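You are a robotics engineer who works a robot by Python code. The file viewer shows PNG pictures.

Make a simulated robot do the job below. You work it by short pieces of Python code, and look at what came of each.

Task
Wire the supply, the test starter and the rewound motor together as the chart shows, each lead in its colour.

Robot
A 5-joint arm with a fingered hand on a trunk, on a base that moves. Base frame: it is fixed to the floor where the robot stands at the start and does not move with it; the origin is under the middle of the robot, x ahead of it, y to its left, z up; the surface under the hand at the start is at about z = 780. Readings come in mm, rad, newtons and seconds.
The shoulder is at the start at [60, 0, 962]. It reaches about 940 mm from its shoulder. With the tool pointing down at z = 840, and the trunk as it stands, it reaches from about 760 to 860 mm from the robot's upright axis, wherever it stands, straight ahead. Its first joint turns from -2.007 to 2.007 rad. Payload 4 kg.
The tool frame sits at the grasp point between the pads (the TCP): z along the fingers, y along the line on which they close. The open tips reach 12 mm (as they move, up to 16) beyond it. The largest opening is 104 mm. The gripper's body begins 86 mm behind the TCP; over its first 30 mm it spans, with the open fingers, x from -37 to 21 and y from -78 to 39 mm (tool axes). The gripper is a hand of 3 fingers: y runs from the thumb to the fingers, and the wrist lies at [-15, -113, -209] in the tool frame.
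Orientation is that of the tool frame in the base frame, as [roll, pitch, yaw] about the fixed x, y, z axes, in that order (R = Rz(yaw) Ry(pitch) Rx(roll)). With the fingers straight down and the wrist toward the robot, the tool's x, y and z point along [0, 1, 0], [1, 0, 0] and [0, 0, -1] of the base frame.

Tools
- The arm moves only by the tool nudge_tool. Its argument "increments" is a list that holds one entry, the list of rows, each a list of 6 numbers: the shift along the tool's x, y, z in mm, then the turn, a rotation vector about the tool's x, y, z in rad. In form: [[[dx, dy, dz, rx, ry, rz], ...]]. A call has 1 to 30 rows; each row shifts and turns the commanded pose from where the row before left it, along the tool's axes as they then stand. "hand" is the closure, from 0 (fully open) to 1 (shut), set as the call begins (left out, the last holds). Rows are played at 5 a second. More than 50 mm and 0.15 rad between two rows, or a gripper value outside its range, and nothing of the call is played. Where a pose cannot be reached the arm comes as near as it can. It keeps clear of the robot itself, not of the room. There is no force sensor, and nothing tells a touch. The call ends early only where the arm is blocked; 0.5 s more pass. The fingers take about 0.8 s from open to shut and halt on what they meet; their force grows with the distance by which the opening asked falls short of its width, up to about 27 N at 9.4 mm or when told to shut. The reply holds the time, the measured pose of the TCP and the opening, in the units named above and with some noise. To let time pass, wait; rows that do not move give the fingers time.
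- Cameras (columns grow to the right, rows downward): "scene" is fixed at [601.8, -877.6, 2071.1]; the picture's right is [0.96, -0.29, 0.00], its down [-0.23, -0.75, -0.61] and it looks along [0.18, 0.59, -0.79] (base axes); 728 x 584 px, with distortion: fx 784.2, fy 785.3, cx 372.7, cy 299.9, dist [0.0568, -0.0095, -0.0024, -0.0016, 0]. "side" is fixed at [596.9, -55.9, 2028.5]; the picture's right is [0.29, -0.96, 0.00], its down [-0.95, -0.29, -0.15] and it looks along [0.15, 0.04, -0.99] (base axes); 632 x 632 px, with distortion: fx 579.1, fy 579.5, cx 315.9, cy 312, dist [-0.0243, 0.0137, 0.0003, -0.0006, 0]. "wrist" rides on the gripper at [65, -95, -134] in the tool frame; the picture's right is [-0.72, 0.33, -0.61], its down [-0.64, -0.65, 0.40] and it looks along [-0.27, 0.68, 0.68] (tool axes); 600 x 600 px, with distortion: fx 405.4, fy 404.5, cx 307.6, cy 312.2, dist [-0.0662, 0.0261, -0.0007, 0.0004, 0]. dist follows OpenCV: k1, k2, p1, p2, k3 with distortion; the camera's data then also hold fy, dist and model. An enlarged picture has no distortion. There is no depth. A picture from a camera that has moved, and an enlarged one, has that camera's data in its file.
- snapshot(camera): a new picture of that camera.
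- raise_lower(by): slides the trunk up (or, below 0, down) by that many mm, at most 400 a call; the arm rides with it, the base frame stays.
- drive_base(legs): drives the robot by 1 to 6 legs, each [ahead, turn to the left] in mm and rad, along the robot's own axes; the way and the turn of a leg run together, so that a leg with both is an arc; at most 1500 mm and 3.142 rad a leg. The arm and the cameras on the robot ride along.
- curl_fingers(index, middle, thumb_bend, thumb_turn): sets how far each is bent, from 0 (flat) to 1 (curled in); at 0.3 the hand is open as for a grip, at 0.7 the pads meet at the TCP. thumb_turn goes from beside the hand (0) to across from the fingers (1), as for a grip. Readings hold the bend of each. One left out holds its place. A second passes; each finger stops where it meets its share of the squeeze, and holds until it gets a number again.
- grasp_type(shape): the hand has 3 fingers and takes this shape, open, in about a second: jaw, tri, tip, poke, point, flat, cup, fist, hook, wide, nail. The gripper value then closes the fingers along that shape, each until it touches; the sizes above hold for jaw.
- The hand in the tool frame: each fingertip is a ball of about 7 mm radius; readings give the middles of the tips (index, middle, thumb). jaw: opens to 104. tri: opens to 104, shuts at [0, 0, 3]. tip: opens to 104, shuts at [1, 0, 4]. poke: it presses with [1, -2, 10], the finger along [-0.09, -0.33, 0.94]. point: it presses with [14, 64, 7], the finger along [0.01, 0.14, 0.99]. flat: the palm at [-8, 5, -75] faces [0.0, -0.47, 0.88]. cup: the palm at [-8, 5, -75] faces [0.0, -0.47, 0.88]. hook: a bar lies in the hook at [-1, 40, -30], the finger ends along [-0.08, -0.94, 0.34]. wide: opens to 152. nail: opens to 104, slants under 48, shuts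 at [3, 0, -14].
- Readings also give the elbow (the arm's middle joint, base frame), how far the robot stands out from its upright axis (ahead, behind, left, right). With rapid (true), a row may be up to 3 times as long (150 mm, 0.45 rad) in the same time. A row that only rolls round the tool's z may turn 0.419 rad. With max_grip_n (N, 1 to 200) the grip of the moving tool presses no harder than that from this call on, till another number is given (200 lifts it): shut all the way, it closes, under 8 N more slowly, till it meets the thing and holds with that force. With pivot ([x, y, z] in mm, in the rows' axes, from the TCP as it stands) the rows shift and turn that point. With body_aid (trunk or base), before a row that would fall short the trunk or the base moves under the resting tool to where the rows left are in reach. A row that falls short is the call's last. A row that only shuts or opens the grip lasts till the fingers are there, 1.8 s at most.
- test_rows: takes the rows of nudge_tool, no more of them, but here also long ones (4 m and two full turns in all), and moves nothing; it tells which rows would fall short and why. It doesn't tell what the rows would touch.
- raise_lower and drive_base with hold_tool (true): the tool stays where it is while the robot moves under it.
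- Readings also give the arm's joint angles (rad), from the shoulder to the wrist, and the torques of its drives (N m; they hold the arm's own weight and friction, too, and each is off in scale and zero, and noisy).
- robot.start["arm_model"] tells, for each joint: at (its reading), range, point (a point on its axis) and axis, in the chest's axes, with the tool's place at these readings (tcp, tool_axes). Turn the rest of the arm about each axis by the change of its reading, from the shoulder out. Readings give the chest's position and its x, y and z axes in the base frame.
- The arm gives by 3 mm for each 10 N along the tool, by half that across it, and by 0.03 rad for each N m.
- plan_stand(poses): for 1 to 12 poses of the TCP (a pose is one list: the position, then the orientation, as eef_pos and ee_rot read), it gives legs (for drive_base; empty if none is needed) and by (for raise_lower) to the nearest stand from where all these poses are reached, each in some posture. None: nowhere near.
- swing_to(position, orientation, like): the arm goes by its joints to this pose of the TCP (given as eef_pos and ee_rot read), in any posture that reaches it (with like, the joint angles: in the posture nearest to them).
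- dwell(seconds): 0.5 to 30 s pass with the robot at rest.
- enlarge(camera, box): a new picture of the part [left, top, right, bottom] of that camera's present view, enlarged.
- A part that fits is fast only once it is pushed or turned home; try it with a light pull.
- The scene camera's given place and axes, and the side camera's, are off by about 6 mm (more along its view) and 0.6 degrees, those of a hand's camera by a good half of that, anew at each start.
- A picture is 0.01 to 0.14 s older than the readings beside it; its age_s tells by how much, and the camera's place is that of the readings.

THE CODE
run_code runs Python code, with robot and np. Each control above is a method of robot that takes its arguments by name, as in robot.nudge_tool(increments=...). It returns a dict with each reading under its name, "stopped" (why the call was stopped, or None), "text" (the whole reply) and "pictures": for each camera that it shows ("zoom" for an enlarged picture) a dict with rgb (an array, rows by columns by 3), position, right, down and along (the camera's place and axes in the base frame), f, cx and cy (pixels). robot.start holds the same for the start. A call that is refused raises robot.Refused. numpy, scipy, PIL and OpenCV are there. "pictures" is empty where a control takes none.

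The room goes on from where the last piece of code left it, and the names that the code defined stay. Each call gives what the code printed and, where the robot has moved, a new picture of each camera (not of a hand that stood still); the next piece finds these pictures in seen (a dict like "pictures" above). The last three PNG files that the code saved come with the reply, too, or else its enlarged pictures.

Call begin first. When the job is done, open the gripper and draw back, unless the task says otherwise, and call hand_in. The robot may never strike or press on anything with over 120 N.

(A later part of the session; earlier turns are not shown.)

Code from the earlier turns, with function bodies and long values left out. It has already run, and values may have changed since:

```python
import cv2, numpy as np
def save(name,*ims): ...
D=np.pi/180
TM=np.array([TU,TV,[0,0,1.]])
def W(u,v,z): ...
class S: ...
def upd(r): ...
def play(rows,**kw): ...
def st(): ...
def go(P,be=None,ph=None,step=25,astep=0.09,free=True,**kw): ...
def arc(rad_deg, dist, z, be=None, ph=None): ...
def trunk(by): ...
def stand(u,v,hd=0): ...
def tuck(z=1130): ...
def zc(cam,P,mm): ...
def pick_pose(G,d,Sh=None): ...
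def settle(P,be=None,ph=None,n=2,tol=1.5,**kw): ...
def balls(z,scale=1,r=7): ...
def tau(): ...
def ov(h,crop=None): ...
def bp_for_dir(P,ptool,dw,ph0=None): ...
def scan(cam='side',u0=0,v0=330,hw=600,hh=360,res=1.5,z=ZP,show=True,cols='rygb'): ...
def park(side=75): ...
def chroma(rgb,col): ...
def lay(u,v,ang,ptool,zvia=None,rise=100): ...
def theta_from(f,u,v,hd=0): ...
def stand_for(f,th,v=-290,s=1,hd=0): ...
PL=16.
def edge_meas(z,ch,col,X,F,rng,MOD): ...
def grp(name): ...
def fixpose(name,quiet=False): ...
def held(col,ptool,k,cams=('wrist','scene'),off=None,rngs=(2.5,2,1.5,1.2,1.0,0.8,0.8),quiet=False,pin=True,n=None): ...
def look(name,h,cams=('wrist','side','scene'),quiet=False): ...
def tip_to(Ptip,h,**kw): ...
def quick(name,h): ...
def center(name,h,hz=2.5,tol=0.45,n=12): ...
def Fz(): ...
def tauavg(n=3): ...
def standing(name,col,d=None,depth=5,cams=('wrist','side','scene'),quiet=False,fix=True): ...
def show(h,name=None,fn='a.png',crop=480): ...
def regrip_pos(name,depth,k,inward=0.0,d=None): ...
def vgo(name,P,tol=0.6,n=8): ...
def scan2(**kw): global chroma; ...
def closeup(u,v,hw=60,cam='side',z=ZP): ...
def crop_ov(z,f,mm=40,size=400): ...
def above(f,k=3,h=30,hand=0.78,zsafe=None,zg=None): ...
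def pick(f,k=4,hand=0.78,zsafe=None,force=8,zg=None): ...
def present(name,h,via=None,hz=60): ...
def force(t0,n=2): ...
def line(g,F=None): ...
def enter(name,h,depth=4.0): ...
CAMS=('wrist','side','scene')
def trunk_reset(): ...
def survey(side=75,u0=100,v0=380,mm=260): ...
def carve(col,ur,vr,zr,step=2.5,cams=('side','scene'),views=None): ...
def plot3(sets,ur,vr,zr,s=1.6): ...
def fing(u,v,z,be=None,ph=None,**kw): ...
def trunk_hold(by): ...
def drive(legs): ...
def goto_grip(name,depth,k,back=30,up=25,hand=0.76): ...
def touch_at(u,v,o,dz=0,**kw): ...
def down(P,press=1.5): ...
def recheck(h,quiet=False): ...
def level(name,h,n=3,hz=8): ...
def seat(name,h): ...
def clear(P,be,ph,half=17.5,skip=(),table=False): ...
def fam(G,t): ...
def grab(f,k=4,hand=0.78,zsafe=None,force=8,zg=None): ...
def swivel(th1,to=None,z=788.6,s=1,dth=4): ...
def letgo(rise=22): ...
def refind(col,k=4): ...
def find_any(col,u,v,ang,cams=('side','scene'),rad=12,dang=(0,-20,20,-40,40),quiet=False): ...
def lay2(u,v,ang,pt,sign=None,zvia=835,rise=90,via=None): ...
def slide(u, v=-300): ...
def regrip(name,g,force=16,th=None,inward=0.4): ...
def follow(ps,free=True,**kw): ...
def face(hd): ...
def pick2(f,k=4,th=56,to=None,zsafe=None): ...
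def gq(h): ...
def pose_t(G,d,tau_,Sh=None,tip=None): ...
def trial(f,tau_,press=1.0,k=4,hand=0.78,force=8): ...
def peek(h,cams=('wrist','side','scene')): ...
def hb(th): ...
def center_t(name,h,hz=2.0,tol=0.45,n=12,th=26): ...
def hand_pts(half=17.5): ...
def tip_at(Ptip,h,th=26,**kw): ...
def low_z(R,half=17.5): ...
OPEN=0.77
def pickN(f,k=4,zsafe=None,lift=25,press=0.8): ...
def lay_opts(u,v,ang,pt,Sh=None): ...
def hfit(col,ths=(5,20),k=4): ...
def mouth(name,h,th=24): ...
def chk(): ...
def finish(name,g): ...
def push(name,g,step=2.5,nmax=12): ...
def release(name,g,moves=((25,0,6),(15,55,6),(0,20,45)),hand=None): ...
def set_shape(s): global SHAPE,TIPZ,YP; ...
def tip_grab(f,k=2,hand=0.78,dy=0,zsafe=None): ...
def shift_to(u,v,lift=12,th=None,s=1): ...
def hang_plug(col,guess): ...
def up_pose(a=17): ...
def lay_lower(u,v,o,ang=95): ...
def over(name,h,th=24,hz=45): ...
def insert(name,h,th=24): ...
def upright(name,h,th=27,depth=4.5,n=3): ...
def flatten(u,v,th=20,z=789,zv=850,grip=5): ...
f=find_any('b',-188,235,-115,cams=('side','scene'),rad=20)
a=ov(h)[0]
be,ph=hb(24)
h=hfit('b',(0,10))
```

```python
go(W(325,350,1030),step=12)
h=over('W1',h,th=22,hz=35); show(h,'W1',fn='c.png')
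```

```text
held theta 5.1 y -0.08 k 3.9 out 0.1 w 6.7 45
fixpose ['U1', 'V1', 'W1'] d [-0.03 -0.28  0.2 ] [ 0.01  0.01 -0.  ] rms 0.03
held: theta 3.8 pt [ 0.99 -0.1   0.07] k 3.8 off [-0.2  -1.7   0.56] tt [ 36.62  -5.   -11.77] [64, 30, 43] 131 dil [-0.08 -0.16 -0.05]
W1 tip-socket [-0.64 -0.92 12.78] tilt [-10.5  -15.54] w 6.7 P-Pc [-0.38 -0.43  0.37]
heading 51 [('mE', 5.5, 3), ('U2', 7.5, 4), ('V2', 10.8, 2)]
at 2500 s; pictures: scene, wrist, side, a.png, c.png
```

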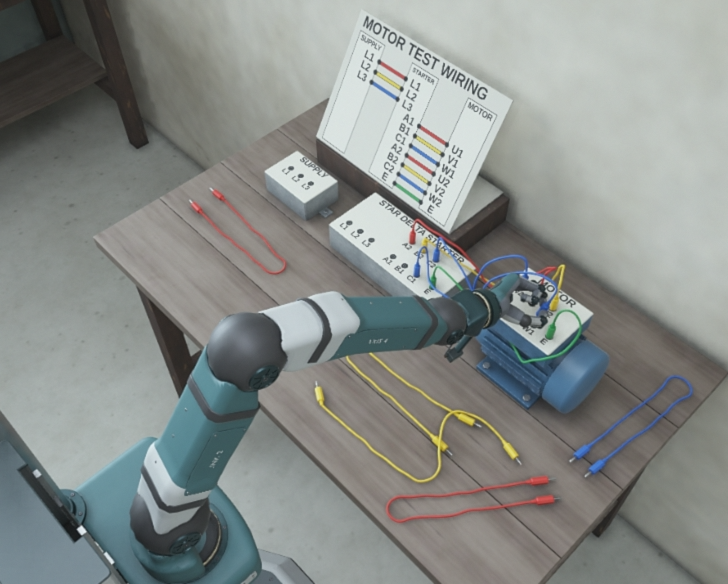

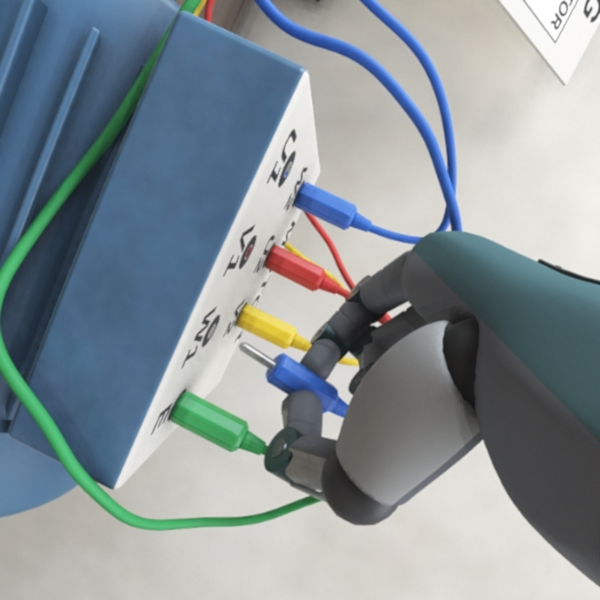

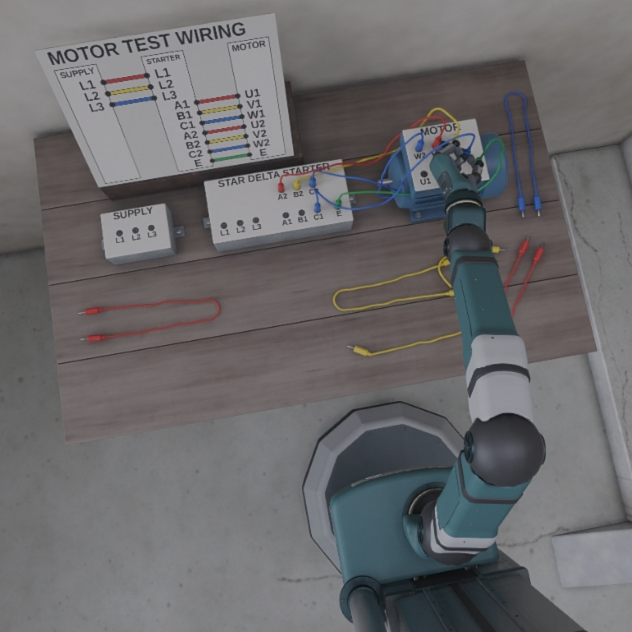

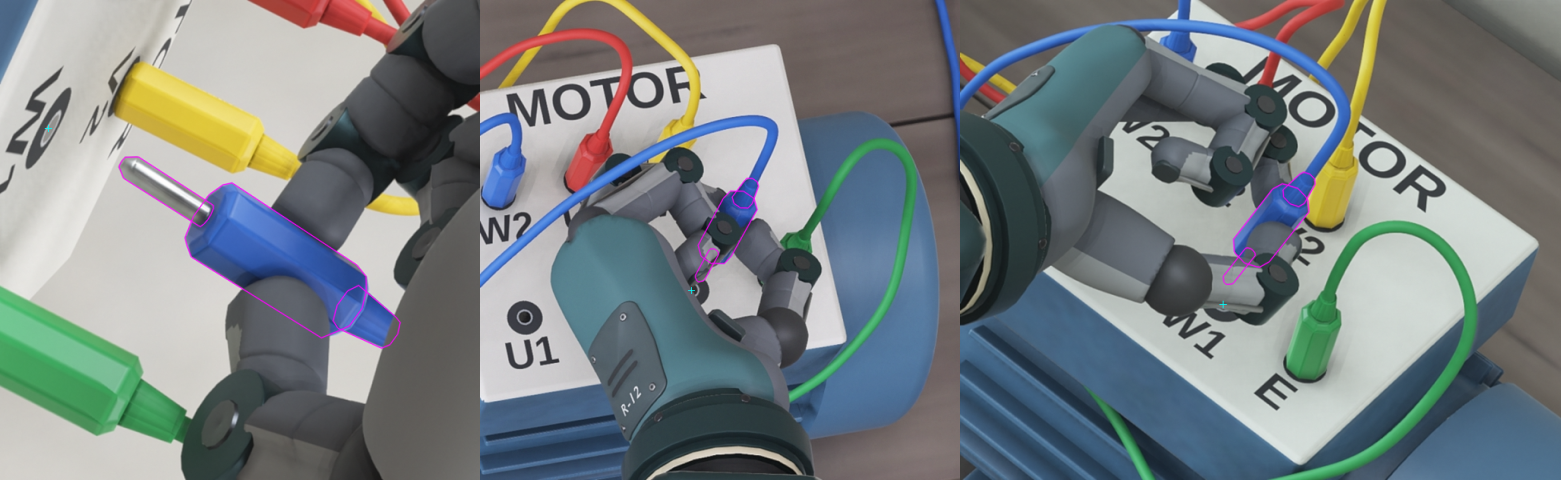

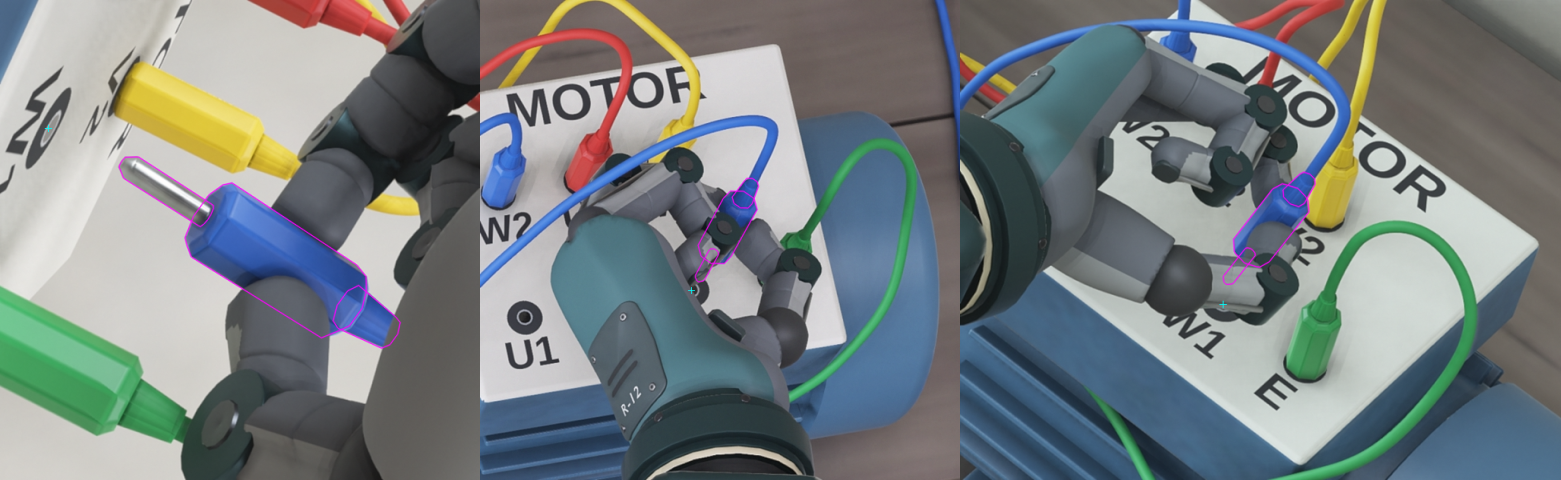

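```python
g,ok=insert('W1',h,th=22)
```

```text
W1 tip-socket [ 0.05 -0.2   6.33] tilt [-10.4  -15.34] w 6.7 P-Pc [ 0.17 -0.23  1.25]
  e [-0.66 -0.14  3.74]
  e [-0.37  0.27  2.14]
W1 tip-socket [-0.57 -0.27 -2.2 ] tilt [-10.73 -16.24] w 6.7 P-Pc [-0.98  0.06  0.46]
F [-0.04 -0.41  0.22]
no sockets seen
  depth 2.4 tilt [ -6.1 -12.6] k 2.0 off [-0.1 -1.4  0. ] [48, 23, 45] 99 w 6.8 F [0.  0.7 2.3] give -0.3
  depth 2.6 tilt [-3. -8.] k 2.9 off [-0.3 -1.6  0.5] [63, 22, 41] 122 w 6.8 F [0.8 1.5 2.4] give 1.7
  depth 4.2 tilt [-0.2 -0.9] k 3.2 off [-0.3 -1.5  0.5] [67, 16, 32] 113 w 6.8 F [0.2 1.5 2.3] give 1.4
  depth 4.6 tilt [ 3.3 -3. ] k 4.9 off [ 0.2 -0.4 -0.4] [66, 11, 30] 105 w 5.0 F None give 2.7
  depth 7.6 tilt [ 3.4 -3.9] k 4.9 off [ 0.1 -0.3 -0.3] [59, 11, 31] 99 w 5.0 F [ 0.7 -0.7 -1.1] give 2.1
  depth 9.0 tilt [ 2.6 -3.2] k 4.8 off [ 0.1 -0.5 -0.4] [56, 11, 31] 94 w 5.0 F [ 2.  -1.   1.1] give 3.2
  depth 9.0 tilt [ 2.9 -3.3] k 4.1 off [ 0.1 -0.5 -0.4] [60, 13, 31] 102 w 5.0 F [ 2.9 -2.1  4.5] give 5.0
  depth 9.1 tilt [ 3.3 -3.2] k 3.4 off [ 0.1 -0.5 -0.3] [54, 11, 31] 91 w 5.0 F [ 3.3 -1.4  6.1] give 6.7
  depth 9.2 tilt [ 3.5 -3.4] k 2.0 off [ 0.  -0.5 -0.2] [55, 12, 32] 93 w 5.4 F [ 3.9 -2.6  9.4] give 7.7
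  depth 9.3 tilt [ 3.9 -3.3] k 0.6 off [ 0.  -0.6 -0.2] [47, 12, 33] 86 w 5.4 F [ 5.4 -2.  10.8] give 8.7
no sockets seen
  depth 10.9 tilt [ 4.1 -2.5] k -0.5 off [ 0.8 -2.  -1.9] [45, 3, 22] 64 w 5.4 F [ 5.8 -1.9 12.7] give 8.4
no sockets seen
  depth 8.3 tilt [ 4.  -3.5] k -1.5 off [ 0.2 -1.2 -0.6] [39, 13, 28] 75 w 5.4 F [ 7.2 -1.6 14.5] give 12.5
  depth 9.6 tilt [ 4.8 -3.8] k -4.6 off [-0.5 -0.6  0.8] [39, 18, 35] 78 w 4.6 F [ 7.1 -4.3 13.3] give 10.6
NOT seated
at 2536 s; pictures: scene, wrist, side, a.png
```

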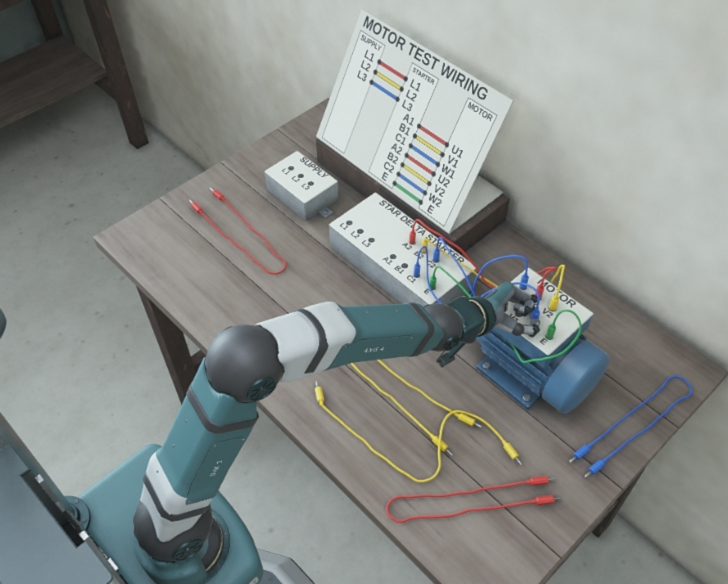

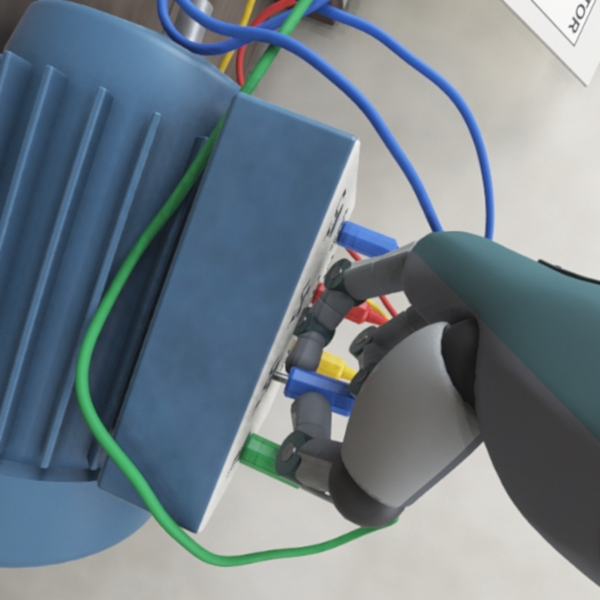

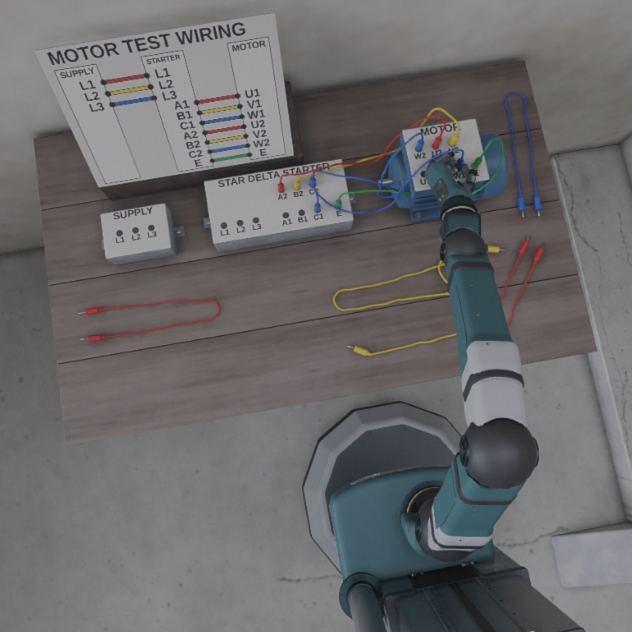

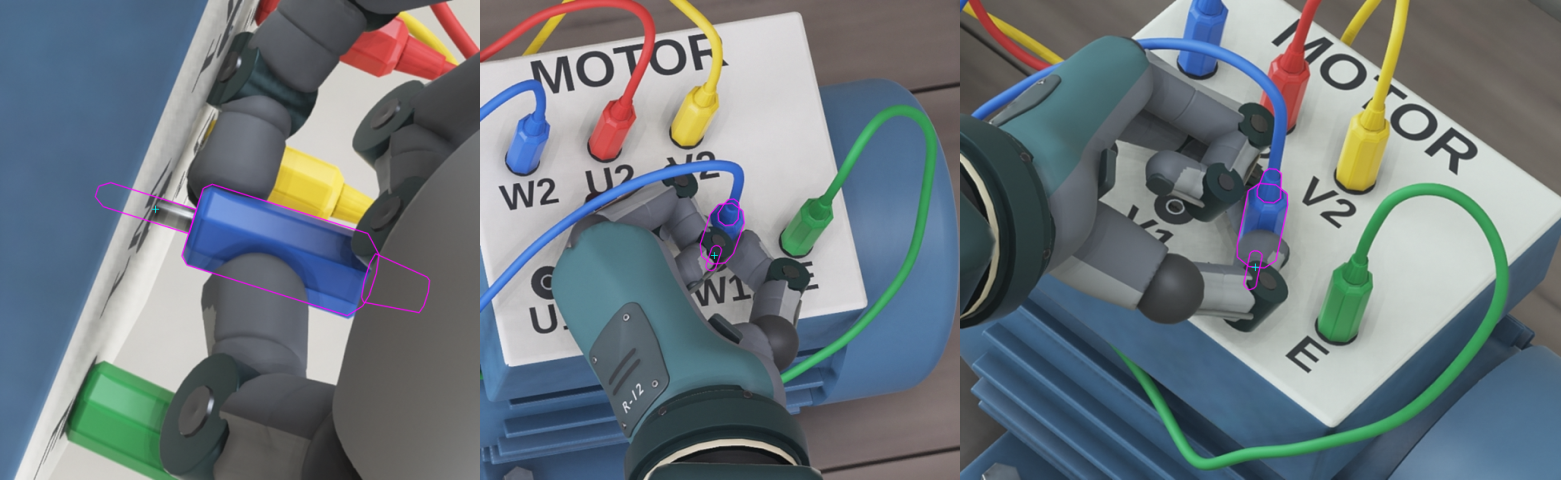

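```python
give=S.P[2]-S.Pc[2]; print(give); trunk(min(max(give,0),9))
play([[0]*6]*4,hand=OPEN); trunk(8)
g=standing('W1','b',depth=9.3,cams=CAMS); show(g,'W1',fn='b.png'); print(S.r['fingertips'],(S.P-S.Pc)@TM.T)
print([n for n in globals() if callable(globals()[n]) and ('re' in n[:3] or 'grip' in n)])
```

```text
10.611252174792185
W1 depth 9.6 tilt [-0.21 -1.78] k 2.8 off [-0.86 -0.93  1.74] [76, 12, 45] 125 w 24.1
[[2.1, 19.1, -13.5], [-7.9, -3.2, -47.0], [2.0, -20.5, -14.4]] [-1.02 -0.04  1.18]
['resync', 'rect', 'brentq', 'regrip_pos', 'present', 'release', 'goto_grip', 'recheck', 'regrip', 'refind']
at 2540 s; pictures: scene, wrist, side, b.png
```

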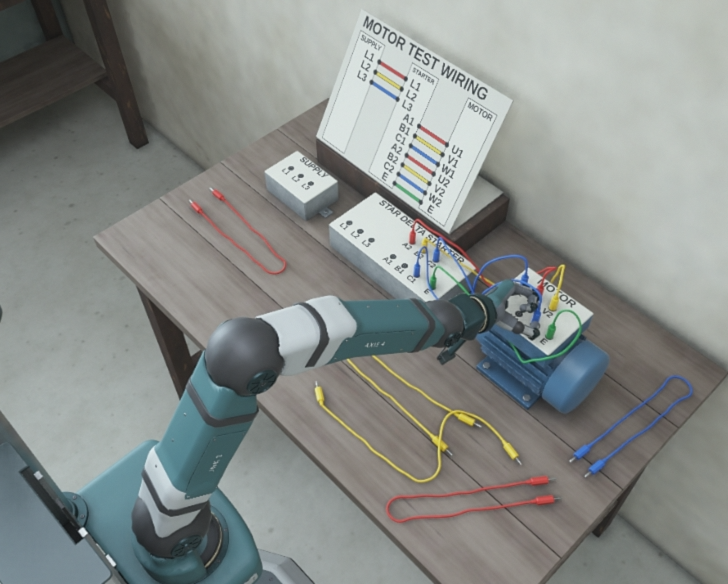

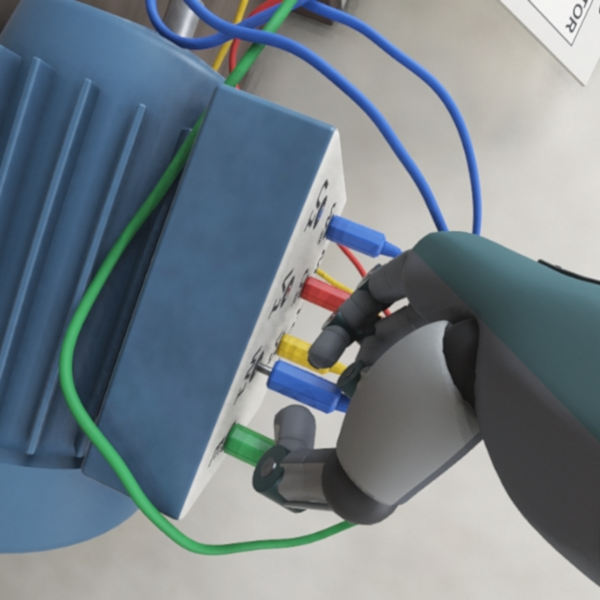

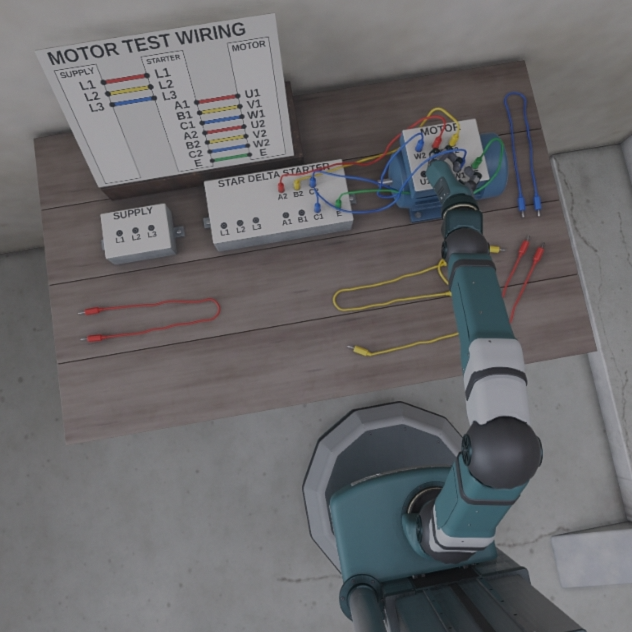

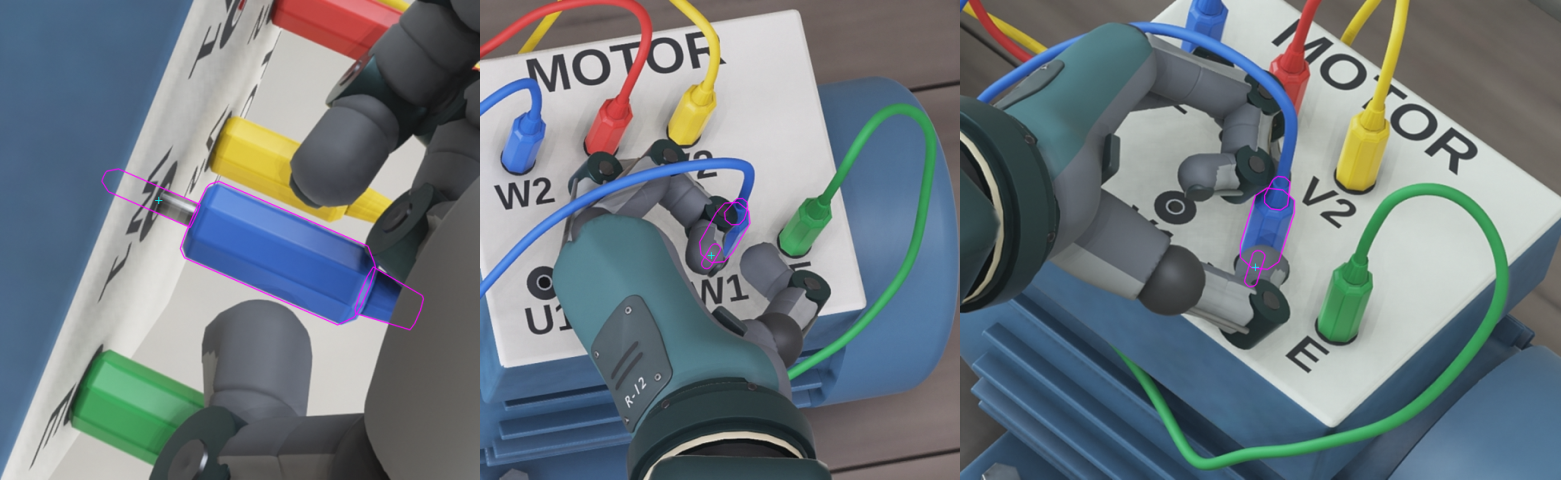

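```python
def recentre(name,g,k=5.5,off=(0,-2.0,0.6),tol=0.8):
    for i in range(4):
        dl=(np.array(off)-g['off']); dl=dl-(dl@g['pt'])*g['pt']+(k-g['k'])*g['pt']
        if np.linalg.norm(dl)<tol+0.2*i: break
        tgt=S.Pc-S.R@dl
        if np.linalg.norm(dl)<2: go(tgt+[0,0,3],free=False)
        go(tgt,free=False); g=standing(name,g['col'],depth=g['depth'],quiet=True,cams=CAMS); line(g)
    return g
def unlean(name,g,lim=2.0,n=3):
    for i in range(n):
        if np.hypot(*g['tilt'])<lim: break
        L=15+g['k']+PL-g['depth']*0.5; mv=np.r_[g['tilt']*D*L,0]; mv*=min(1,2.5/np.linalg.norm(mv))
        go(S.Pc+mv@TM,free=False); g=standing(name,g['col'],depth=g['depth'],quiet=True,cams=CAMS); print('  unlean',mv[:2],end=''); line(g)
    return g
def push(name,g,step=2.5,nmax=12):
    t0=tauavg(2); seated=0; off0=g['off'].copy()
    for i in range(nmax):
        trunk(-step); F=force(t0); g2=standing(name,g['col'],d=g['d'],depth=min(g['depth']+step*0.55,15.8),quiet=True,cams=CAMS)
        if 'depth' not in g2: return g,False
        g=g2; line(g,F)
        if g['depth']>15.2:
            seated+=1
            if seated>=2 or F[2]>9: return g,True
        elif np.hypot(*g['tilt'])>3: g=unlean(name,g,lim=3,n=1)
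        do=g['off']-off0
        if np.hypot(*g['tilt'])>7 or np.hypot(do[0],do[2])>3.2 or g['k']<-2.5 or F[2]>20: return g,False
    return g,False
def finish(name,g):
    play([[0]*6]*3,hand=1.0,max_grip_n=16); g=standing(name,g['col'],depth=g['depth'],quiet=True,cams=CAMS); line(g)
    g=unlean(name,g)
    return push(name,g)
g=recentre('W1',g)
play([[0]*6]*6,hand=1.0,max_grip_n=9); g=standing('W1','b',depth=9.6,cams=CAMS)
g,ok=finish('W1',g); print(ok); show(g,'W1',fn='c.png')
```

```text
no sockets seen
  depth 7.6 tilt [ 0.3 -1.1] k 5.7 off [ 0.6 -3.  -1.3] [78, 8, 34] 115 w 24.1 F None give 3.3
  depth 9.5 tilt [ 1.  -1.2] k 5.6 off [-0.7 -1.7  1.4] [80, 10, 41] 125 w 24.1 F None give 1.4
W1 depth 9.5 tilt [0.6 0.8] k 5.4 off [-0.67 -1.78  1.29] [69, 16, 28] 104 w 6.1
  depth 9.5 tilt [ 3. -3.] k 7.7 off [ 0.6 -1.5 -1.5] [66, 11, 34] 110 w 4.7 F None give 3.6
  unlean [ 1.76 -1.75]  depth 9.5 tilt [ 2.9 -1.9] k 8.0 off [ 0.8 -1.1 -1.6] [66, 8, 31] 104 w 4.8 F None give 4.0
  unlean [ 1.75 -1.13]  depth 9.5 tilt [ 0.7 -0.5] k 7.7 off [ 0.9 -0.8 -1.8] [69, 7, 34] 109 w 5.2 F None give 3.8
  depth 9.8 tilt [ 0.9 -0.3] k 7.2 off [ 1.  -0.7 -2. ] [64, 5, 33] 101 w 5.5 F [2.1 0.1 2.2] give 5.5
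  depth 11.1 tilt [ 0.8 -0.3] k 6.5 off [ 1.  -0.5 -2. ] [62, 7, 35] 103 w 5.6 F [ 0.7 -0.6  3.2] give 6.0
  depth 11.6 tilt [ 1.6 -0.5] k 6.3 off [ 1.  -0.4 -2. ] [57, 6, 35] 97 w 5.5 F [ 2.5 -0.   6.2] give 7.8
  depth 15.2 tilt [ 1.7 -0.9] k 5.8 off [ 1.  -0.2 -2. ] [57, 6, 36] 98 w 5.6 F [2.6 0.1 3.3] give 6.3
  depth 15.7 tilt [ 1.9 -1.2] k 5.7 off [ 0.9 -0.1 -1.8] [57, 7, 37] 100 w 5.5 F [ 5.4 -0.8  6.9] give 8.1
  depth 15.7 tilt [ 1.7 -0.8] k 5.4 off [ 1.  -0.4 -2. ] [56, 8, 36] 99 w 5.6 F [ 4.2  0.9 10.2] give 10.3
True
at 2562 s; pictures: scene, wrist, side, c.png
```

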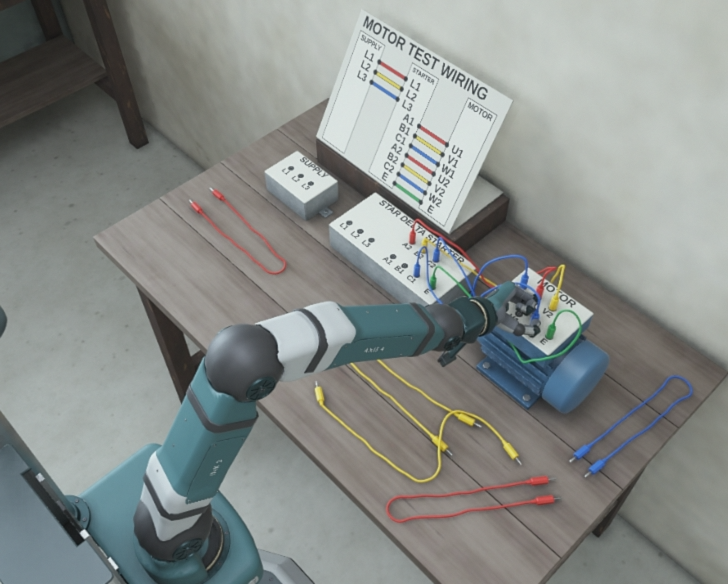

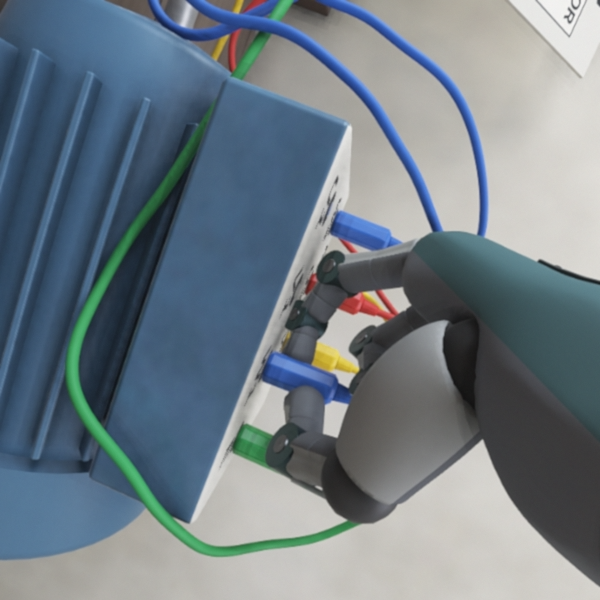

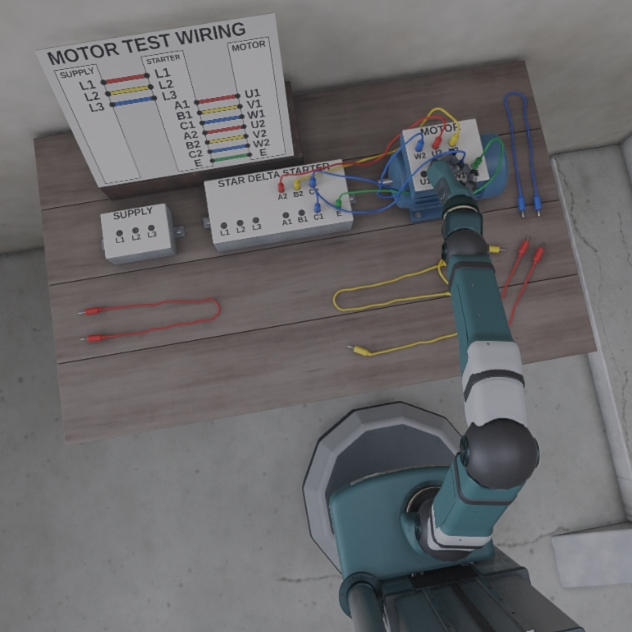

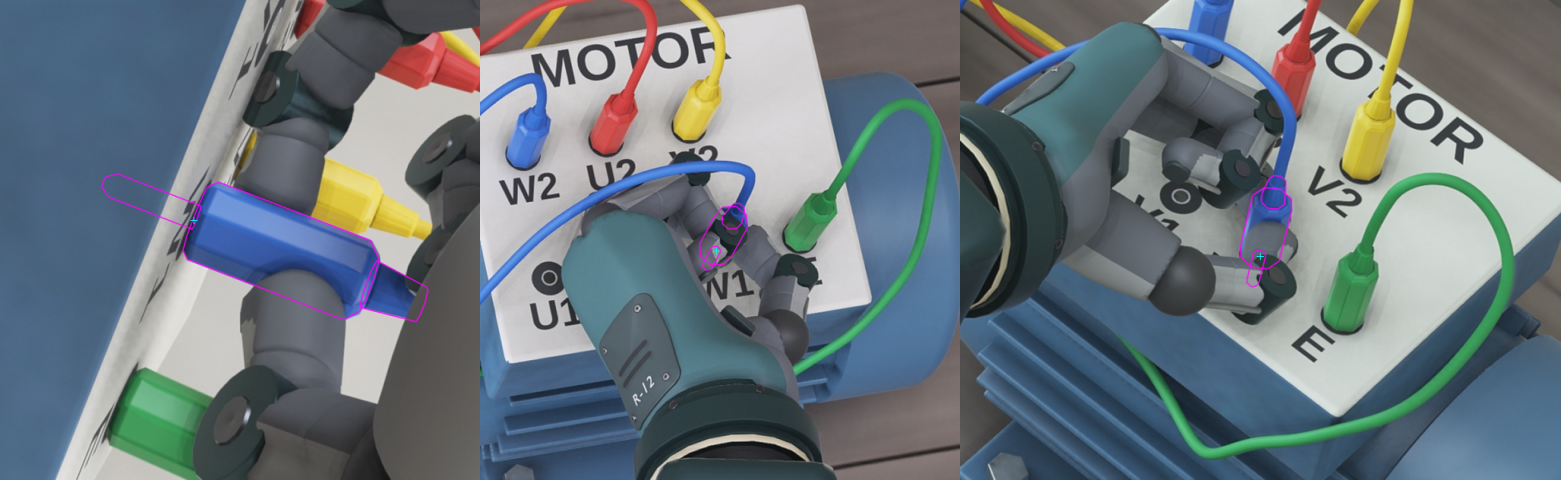

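```python
t=release('W1',g,moves=((25,0,4),(15,45,6),(0,25,45))); trunk_reset(); show(t,'W1',fn='b.png'); st()
```

```text
pull test: depth 15.7 give 0.1
W1 final depth 15.8 [ 0.5  -0.07] [82, 44, 58]
TCP(uvz) [ 296.69  306.81 1043.8 ] radial 10.2 be 111.0 ph -73.0 w 25.1 q [ 0.19  0.05  2.06 -0.17 -1.27] base [ 163.9 -326.   963.3] hd -0.6 t 2572.6
at 2573 s; pictures: scene, wrist, side, b.png
```

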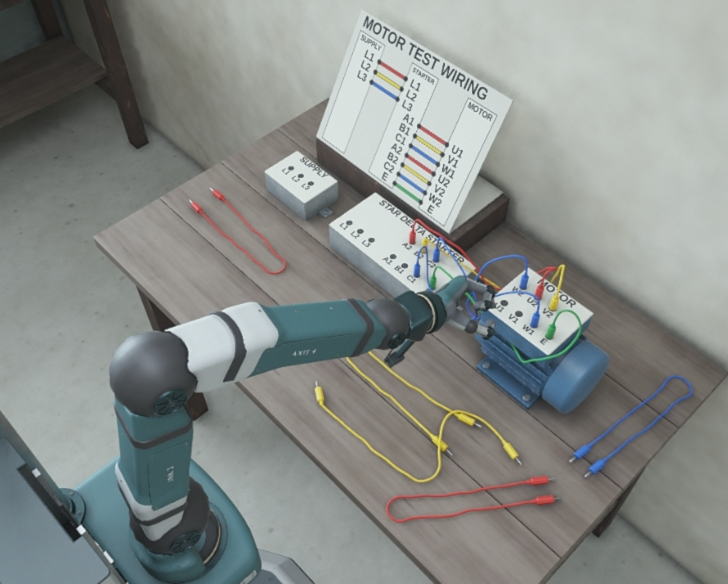

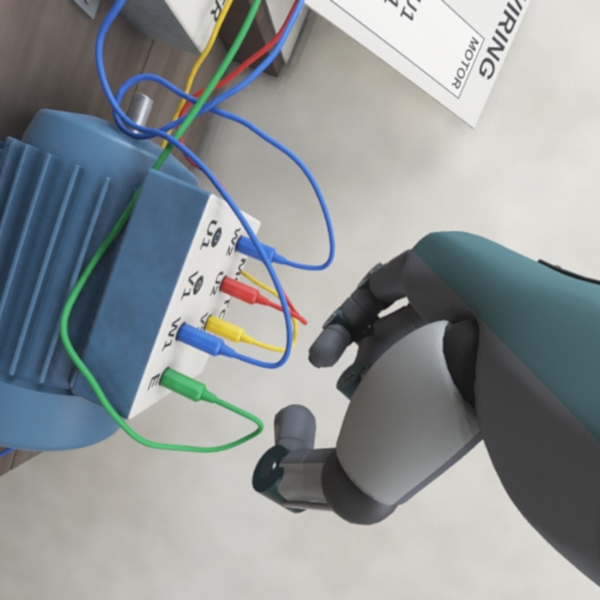

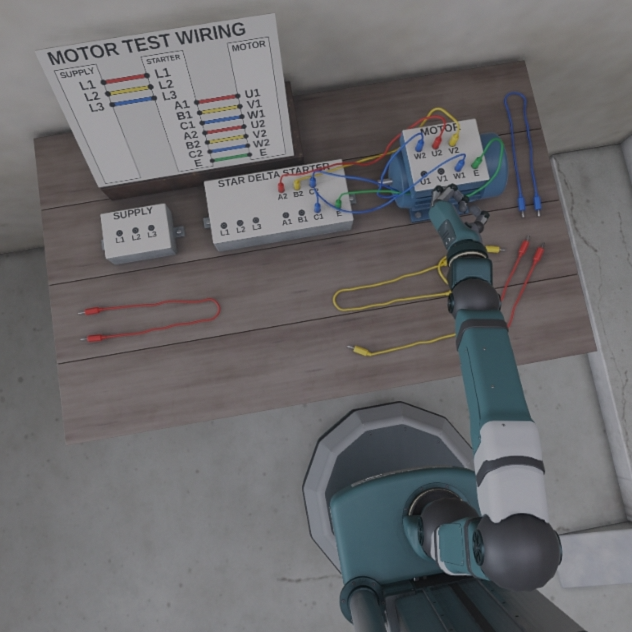

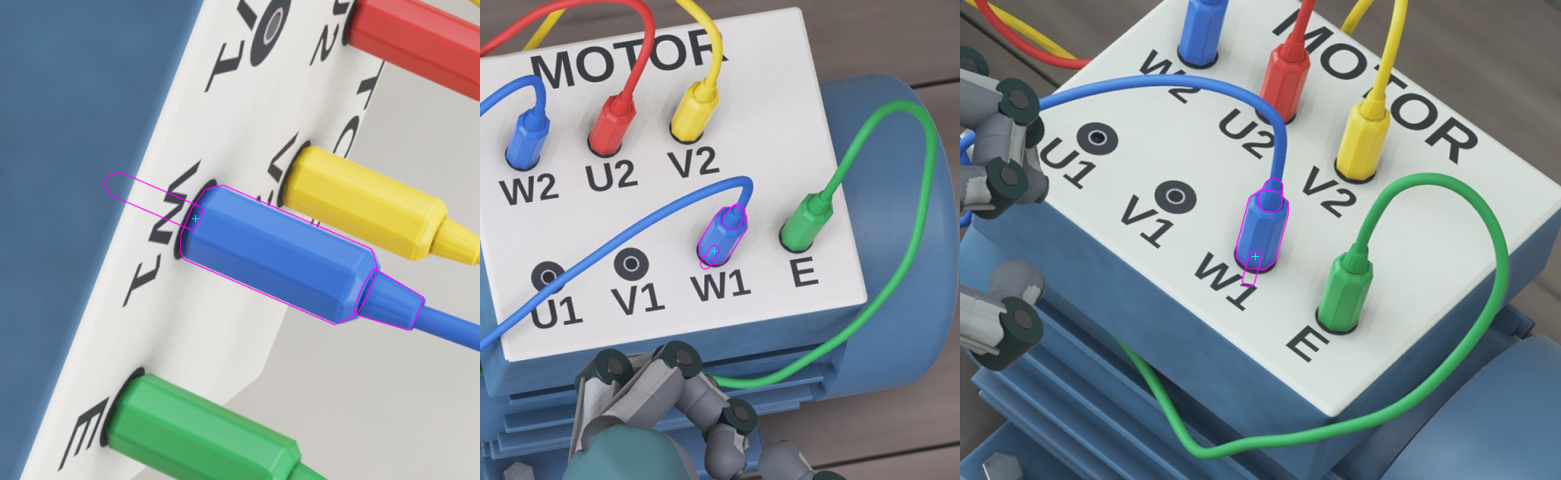

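```python
tuck(); stand(-158,-450,0); arc(-25,480,1130,135*D,0)
f=find_any('y',78,90,-55,cams=('side','scene'),rad=15)
print(theta_from(f,-158,-450,0))
save('c.png',closeup(260,190,230),*ov(f,480))
```

```text
TCP(uvz) [-156.27  106.81 1133.5 ] radial 2.6 be 134.8 ph -0.1 w 25.1 q [ 0.03 -0.1   1.73  0.73 -0.  ] base [-165.55 -453.35  964.5 ] hd 0.9 t 2586.3
y C [ 79.84  87.78 786.5 ] ang -60.1 [81, 77] 157 med 0.04
(np.float64(1.252734520631832), np.float64(1.0), array([ 0.5 ,  0.46,  0.  ,  2.07,  0.  , -0.03,  0.04]))
at 2588 s; pictures: scene, wrist, side, c.png
```

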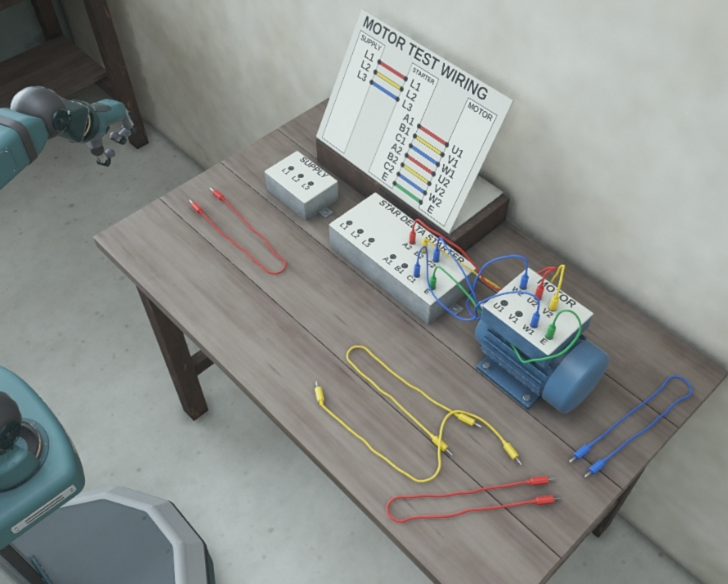

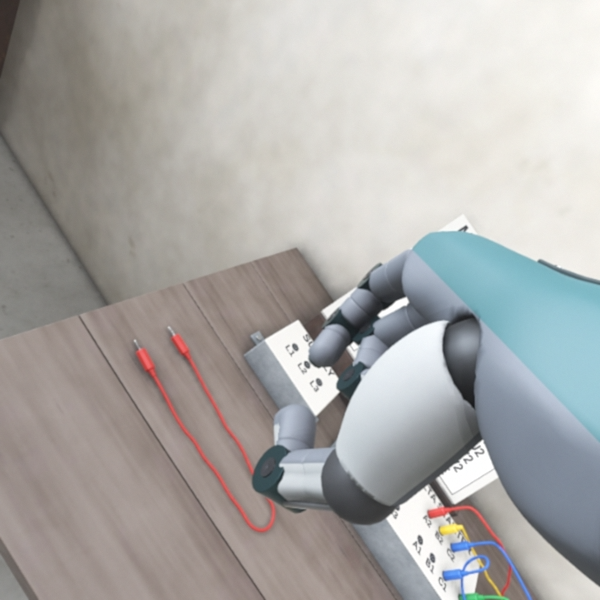

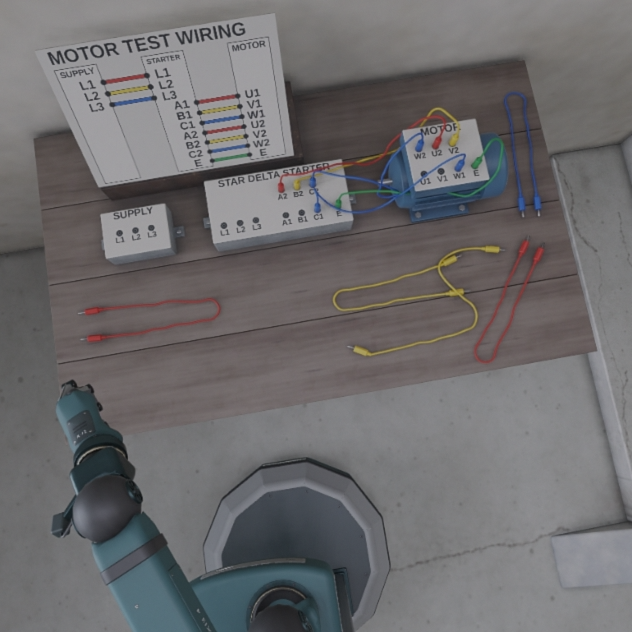

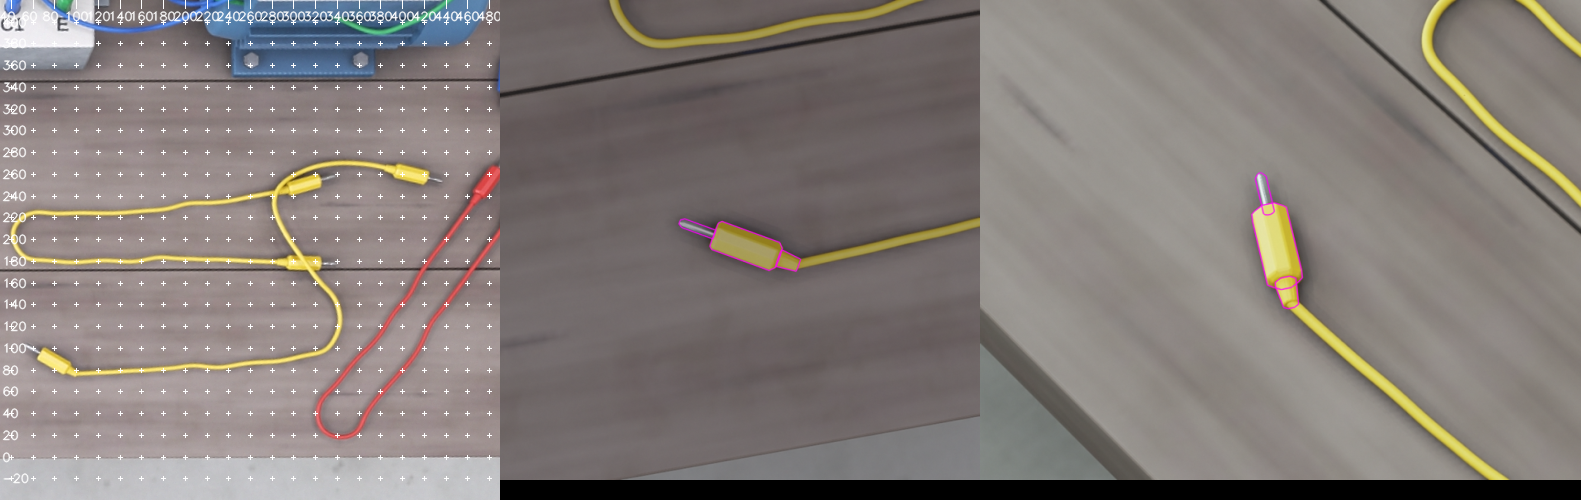

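```python
arc(25,520,950,145*D,0)
h=pickN(f,4,lift=25); a=ov(h)[0]
play([[0]*6]*2,hand=1.0,max_grip_n=12)
bu,pu=up_pose(5); print(bu/D,pu/D)
go(W(115,95,890),(S.be+bu)/2,(S.ph+pu)/2,step=14); chk()
go(W(190,120,1020),bu,pu,step=16); chk()
go(W(260,160,1120),step=16); chk(); st()
h=hfit('y',(0,-10)); save('b.png',a,*ov(h))
```

```text
pick theta 0.7 s 1.0 be 143.0 ph 1.1 q [ 0.49  0.47  0.    2.04  0.   -0.02  0.02]
wrist check [ 0.61 -0.66  0.  ] [53] dy 0.4
down err [-0.45  0.14 -1.17] Fz 0.3
w 6.4 [3.4, 8.3, -12.1] [1.8, -12.9, -14.7]
held: theta 4.3 pt [ 1.   -0.    0.08] k 3.4 off [-0.12 -2.06  1.52] tt [ 36.52  -2.17 -10.5 ] [57] 57 dil [-0.12]
93.99666786379296 86.97780590987979
TCP(uvz) [ 260.61  159.62 1120.3 ] radial 40.5 be 93.9 ph 87.3 w 6.7 q [ 0.69  0.31  1.81 -0.48  1.52] base [-165.46 -453.4   964.5 ] hd 1.0 t 2611.3
  held theta 0.8 y 0.03 k 4.3 out 1.5 w 6.7 58
at 2612 s; pictures: scene, wrist, side, b.png
```

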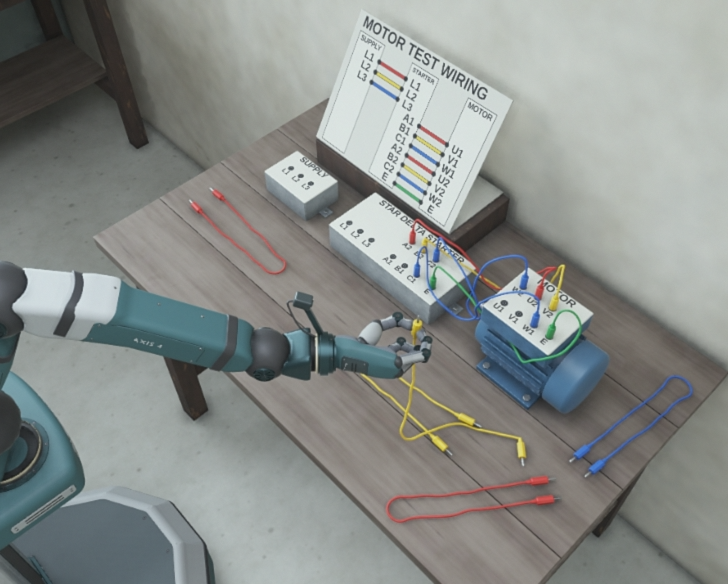

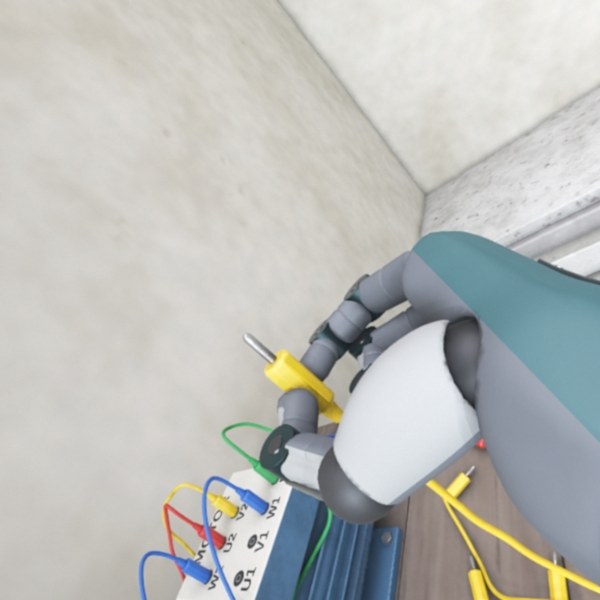

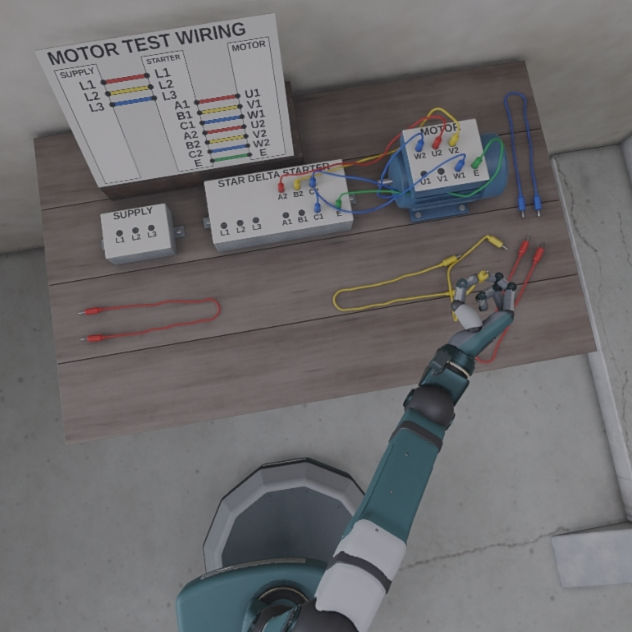

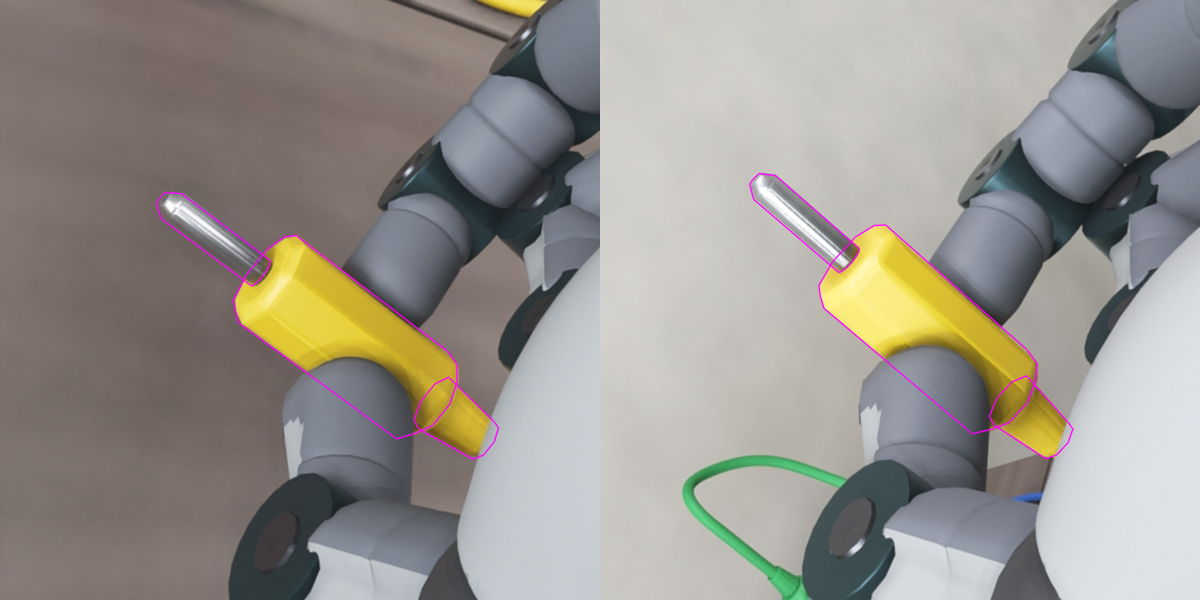

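```python
go(W(335,215,1215),step=12); chk()
for i in range(4): trunk(50)
chk(); upd(robot.dwell(seconds=2)); st()
c=W(335,215,870); a=zc('scene',c,110); b=zc('side',c,110); save('c.png',a,b)
```

```text
TCP(uvz) [ 335.87  214.9  1414.7 ] radial 42.2 be 93.9 ph 87.2 w 6.8 q [ 0.72  0.5   1.25 -0.11  1.52] base [-166.   -452.68 1162.5 ] hd 1.0 t 2625.9
at 2626 s; pictures: scene, wrist, side, c.png
```

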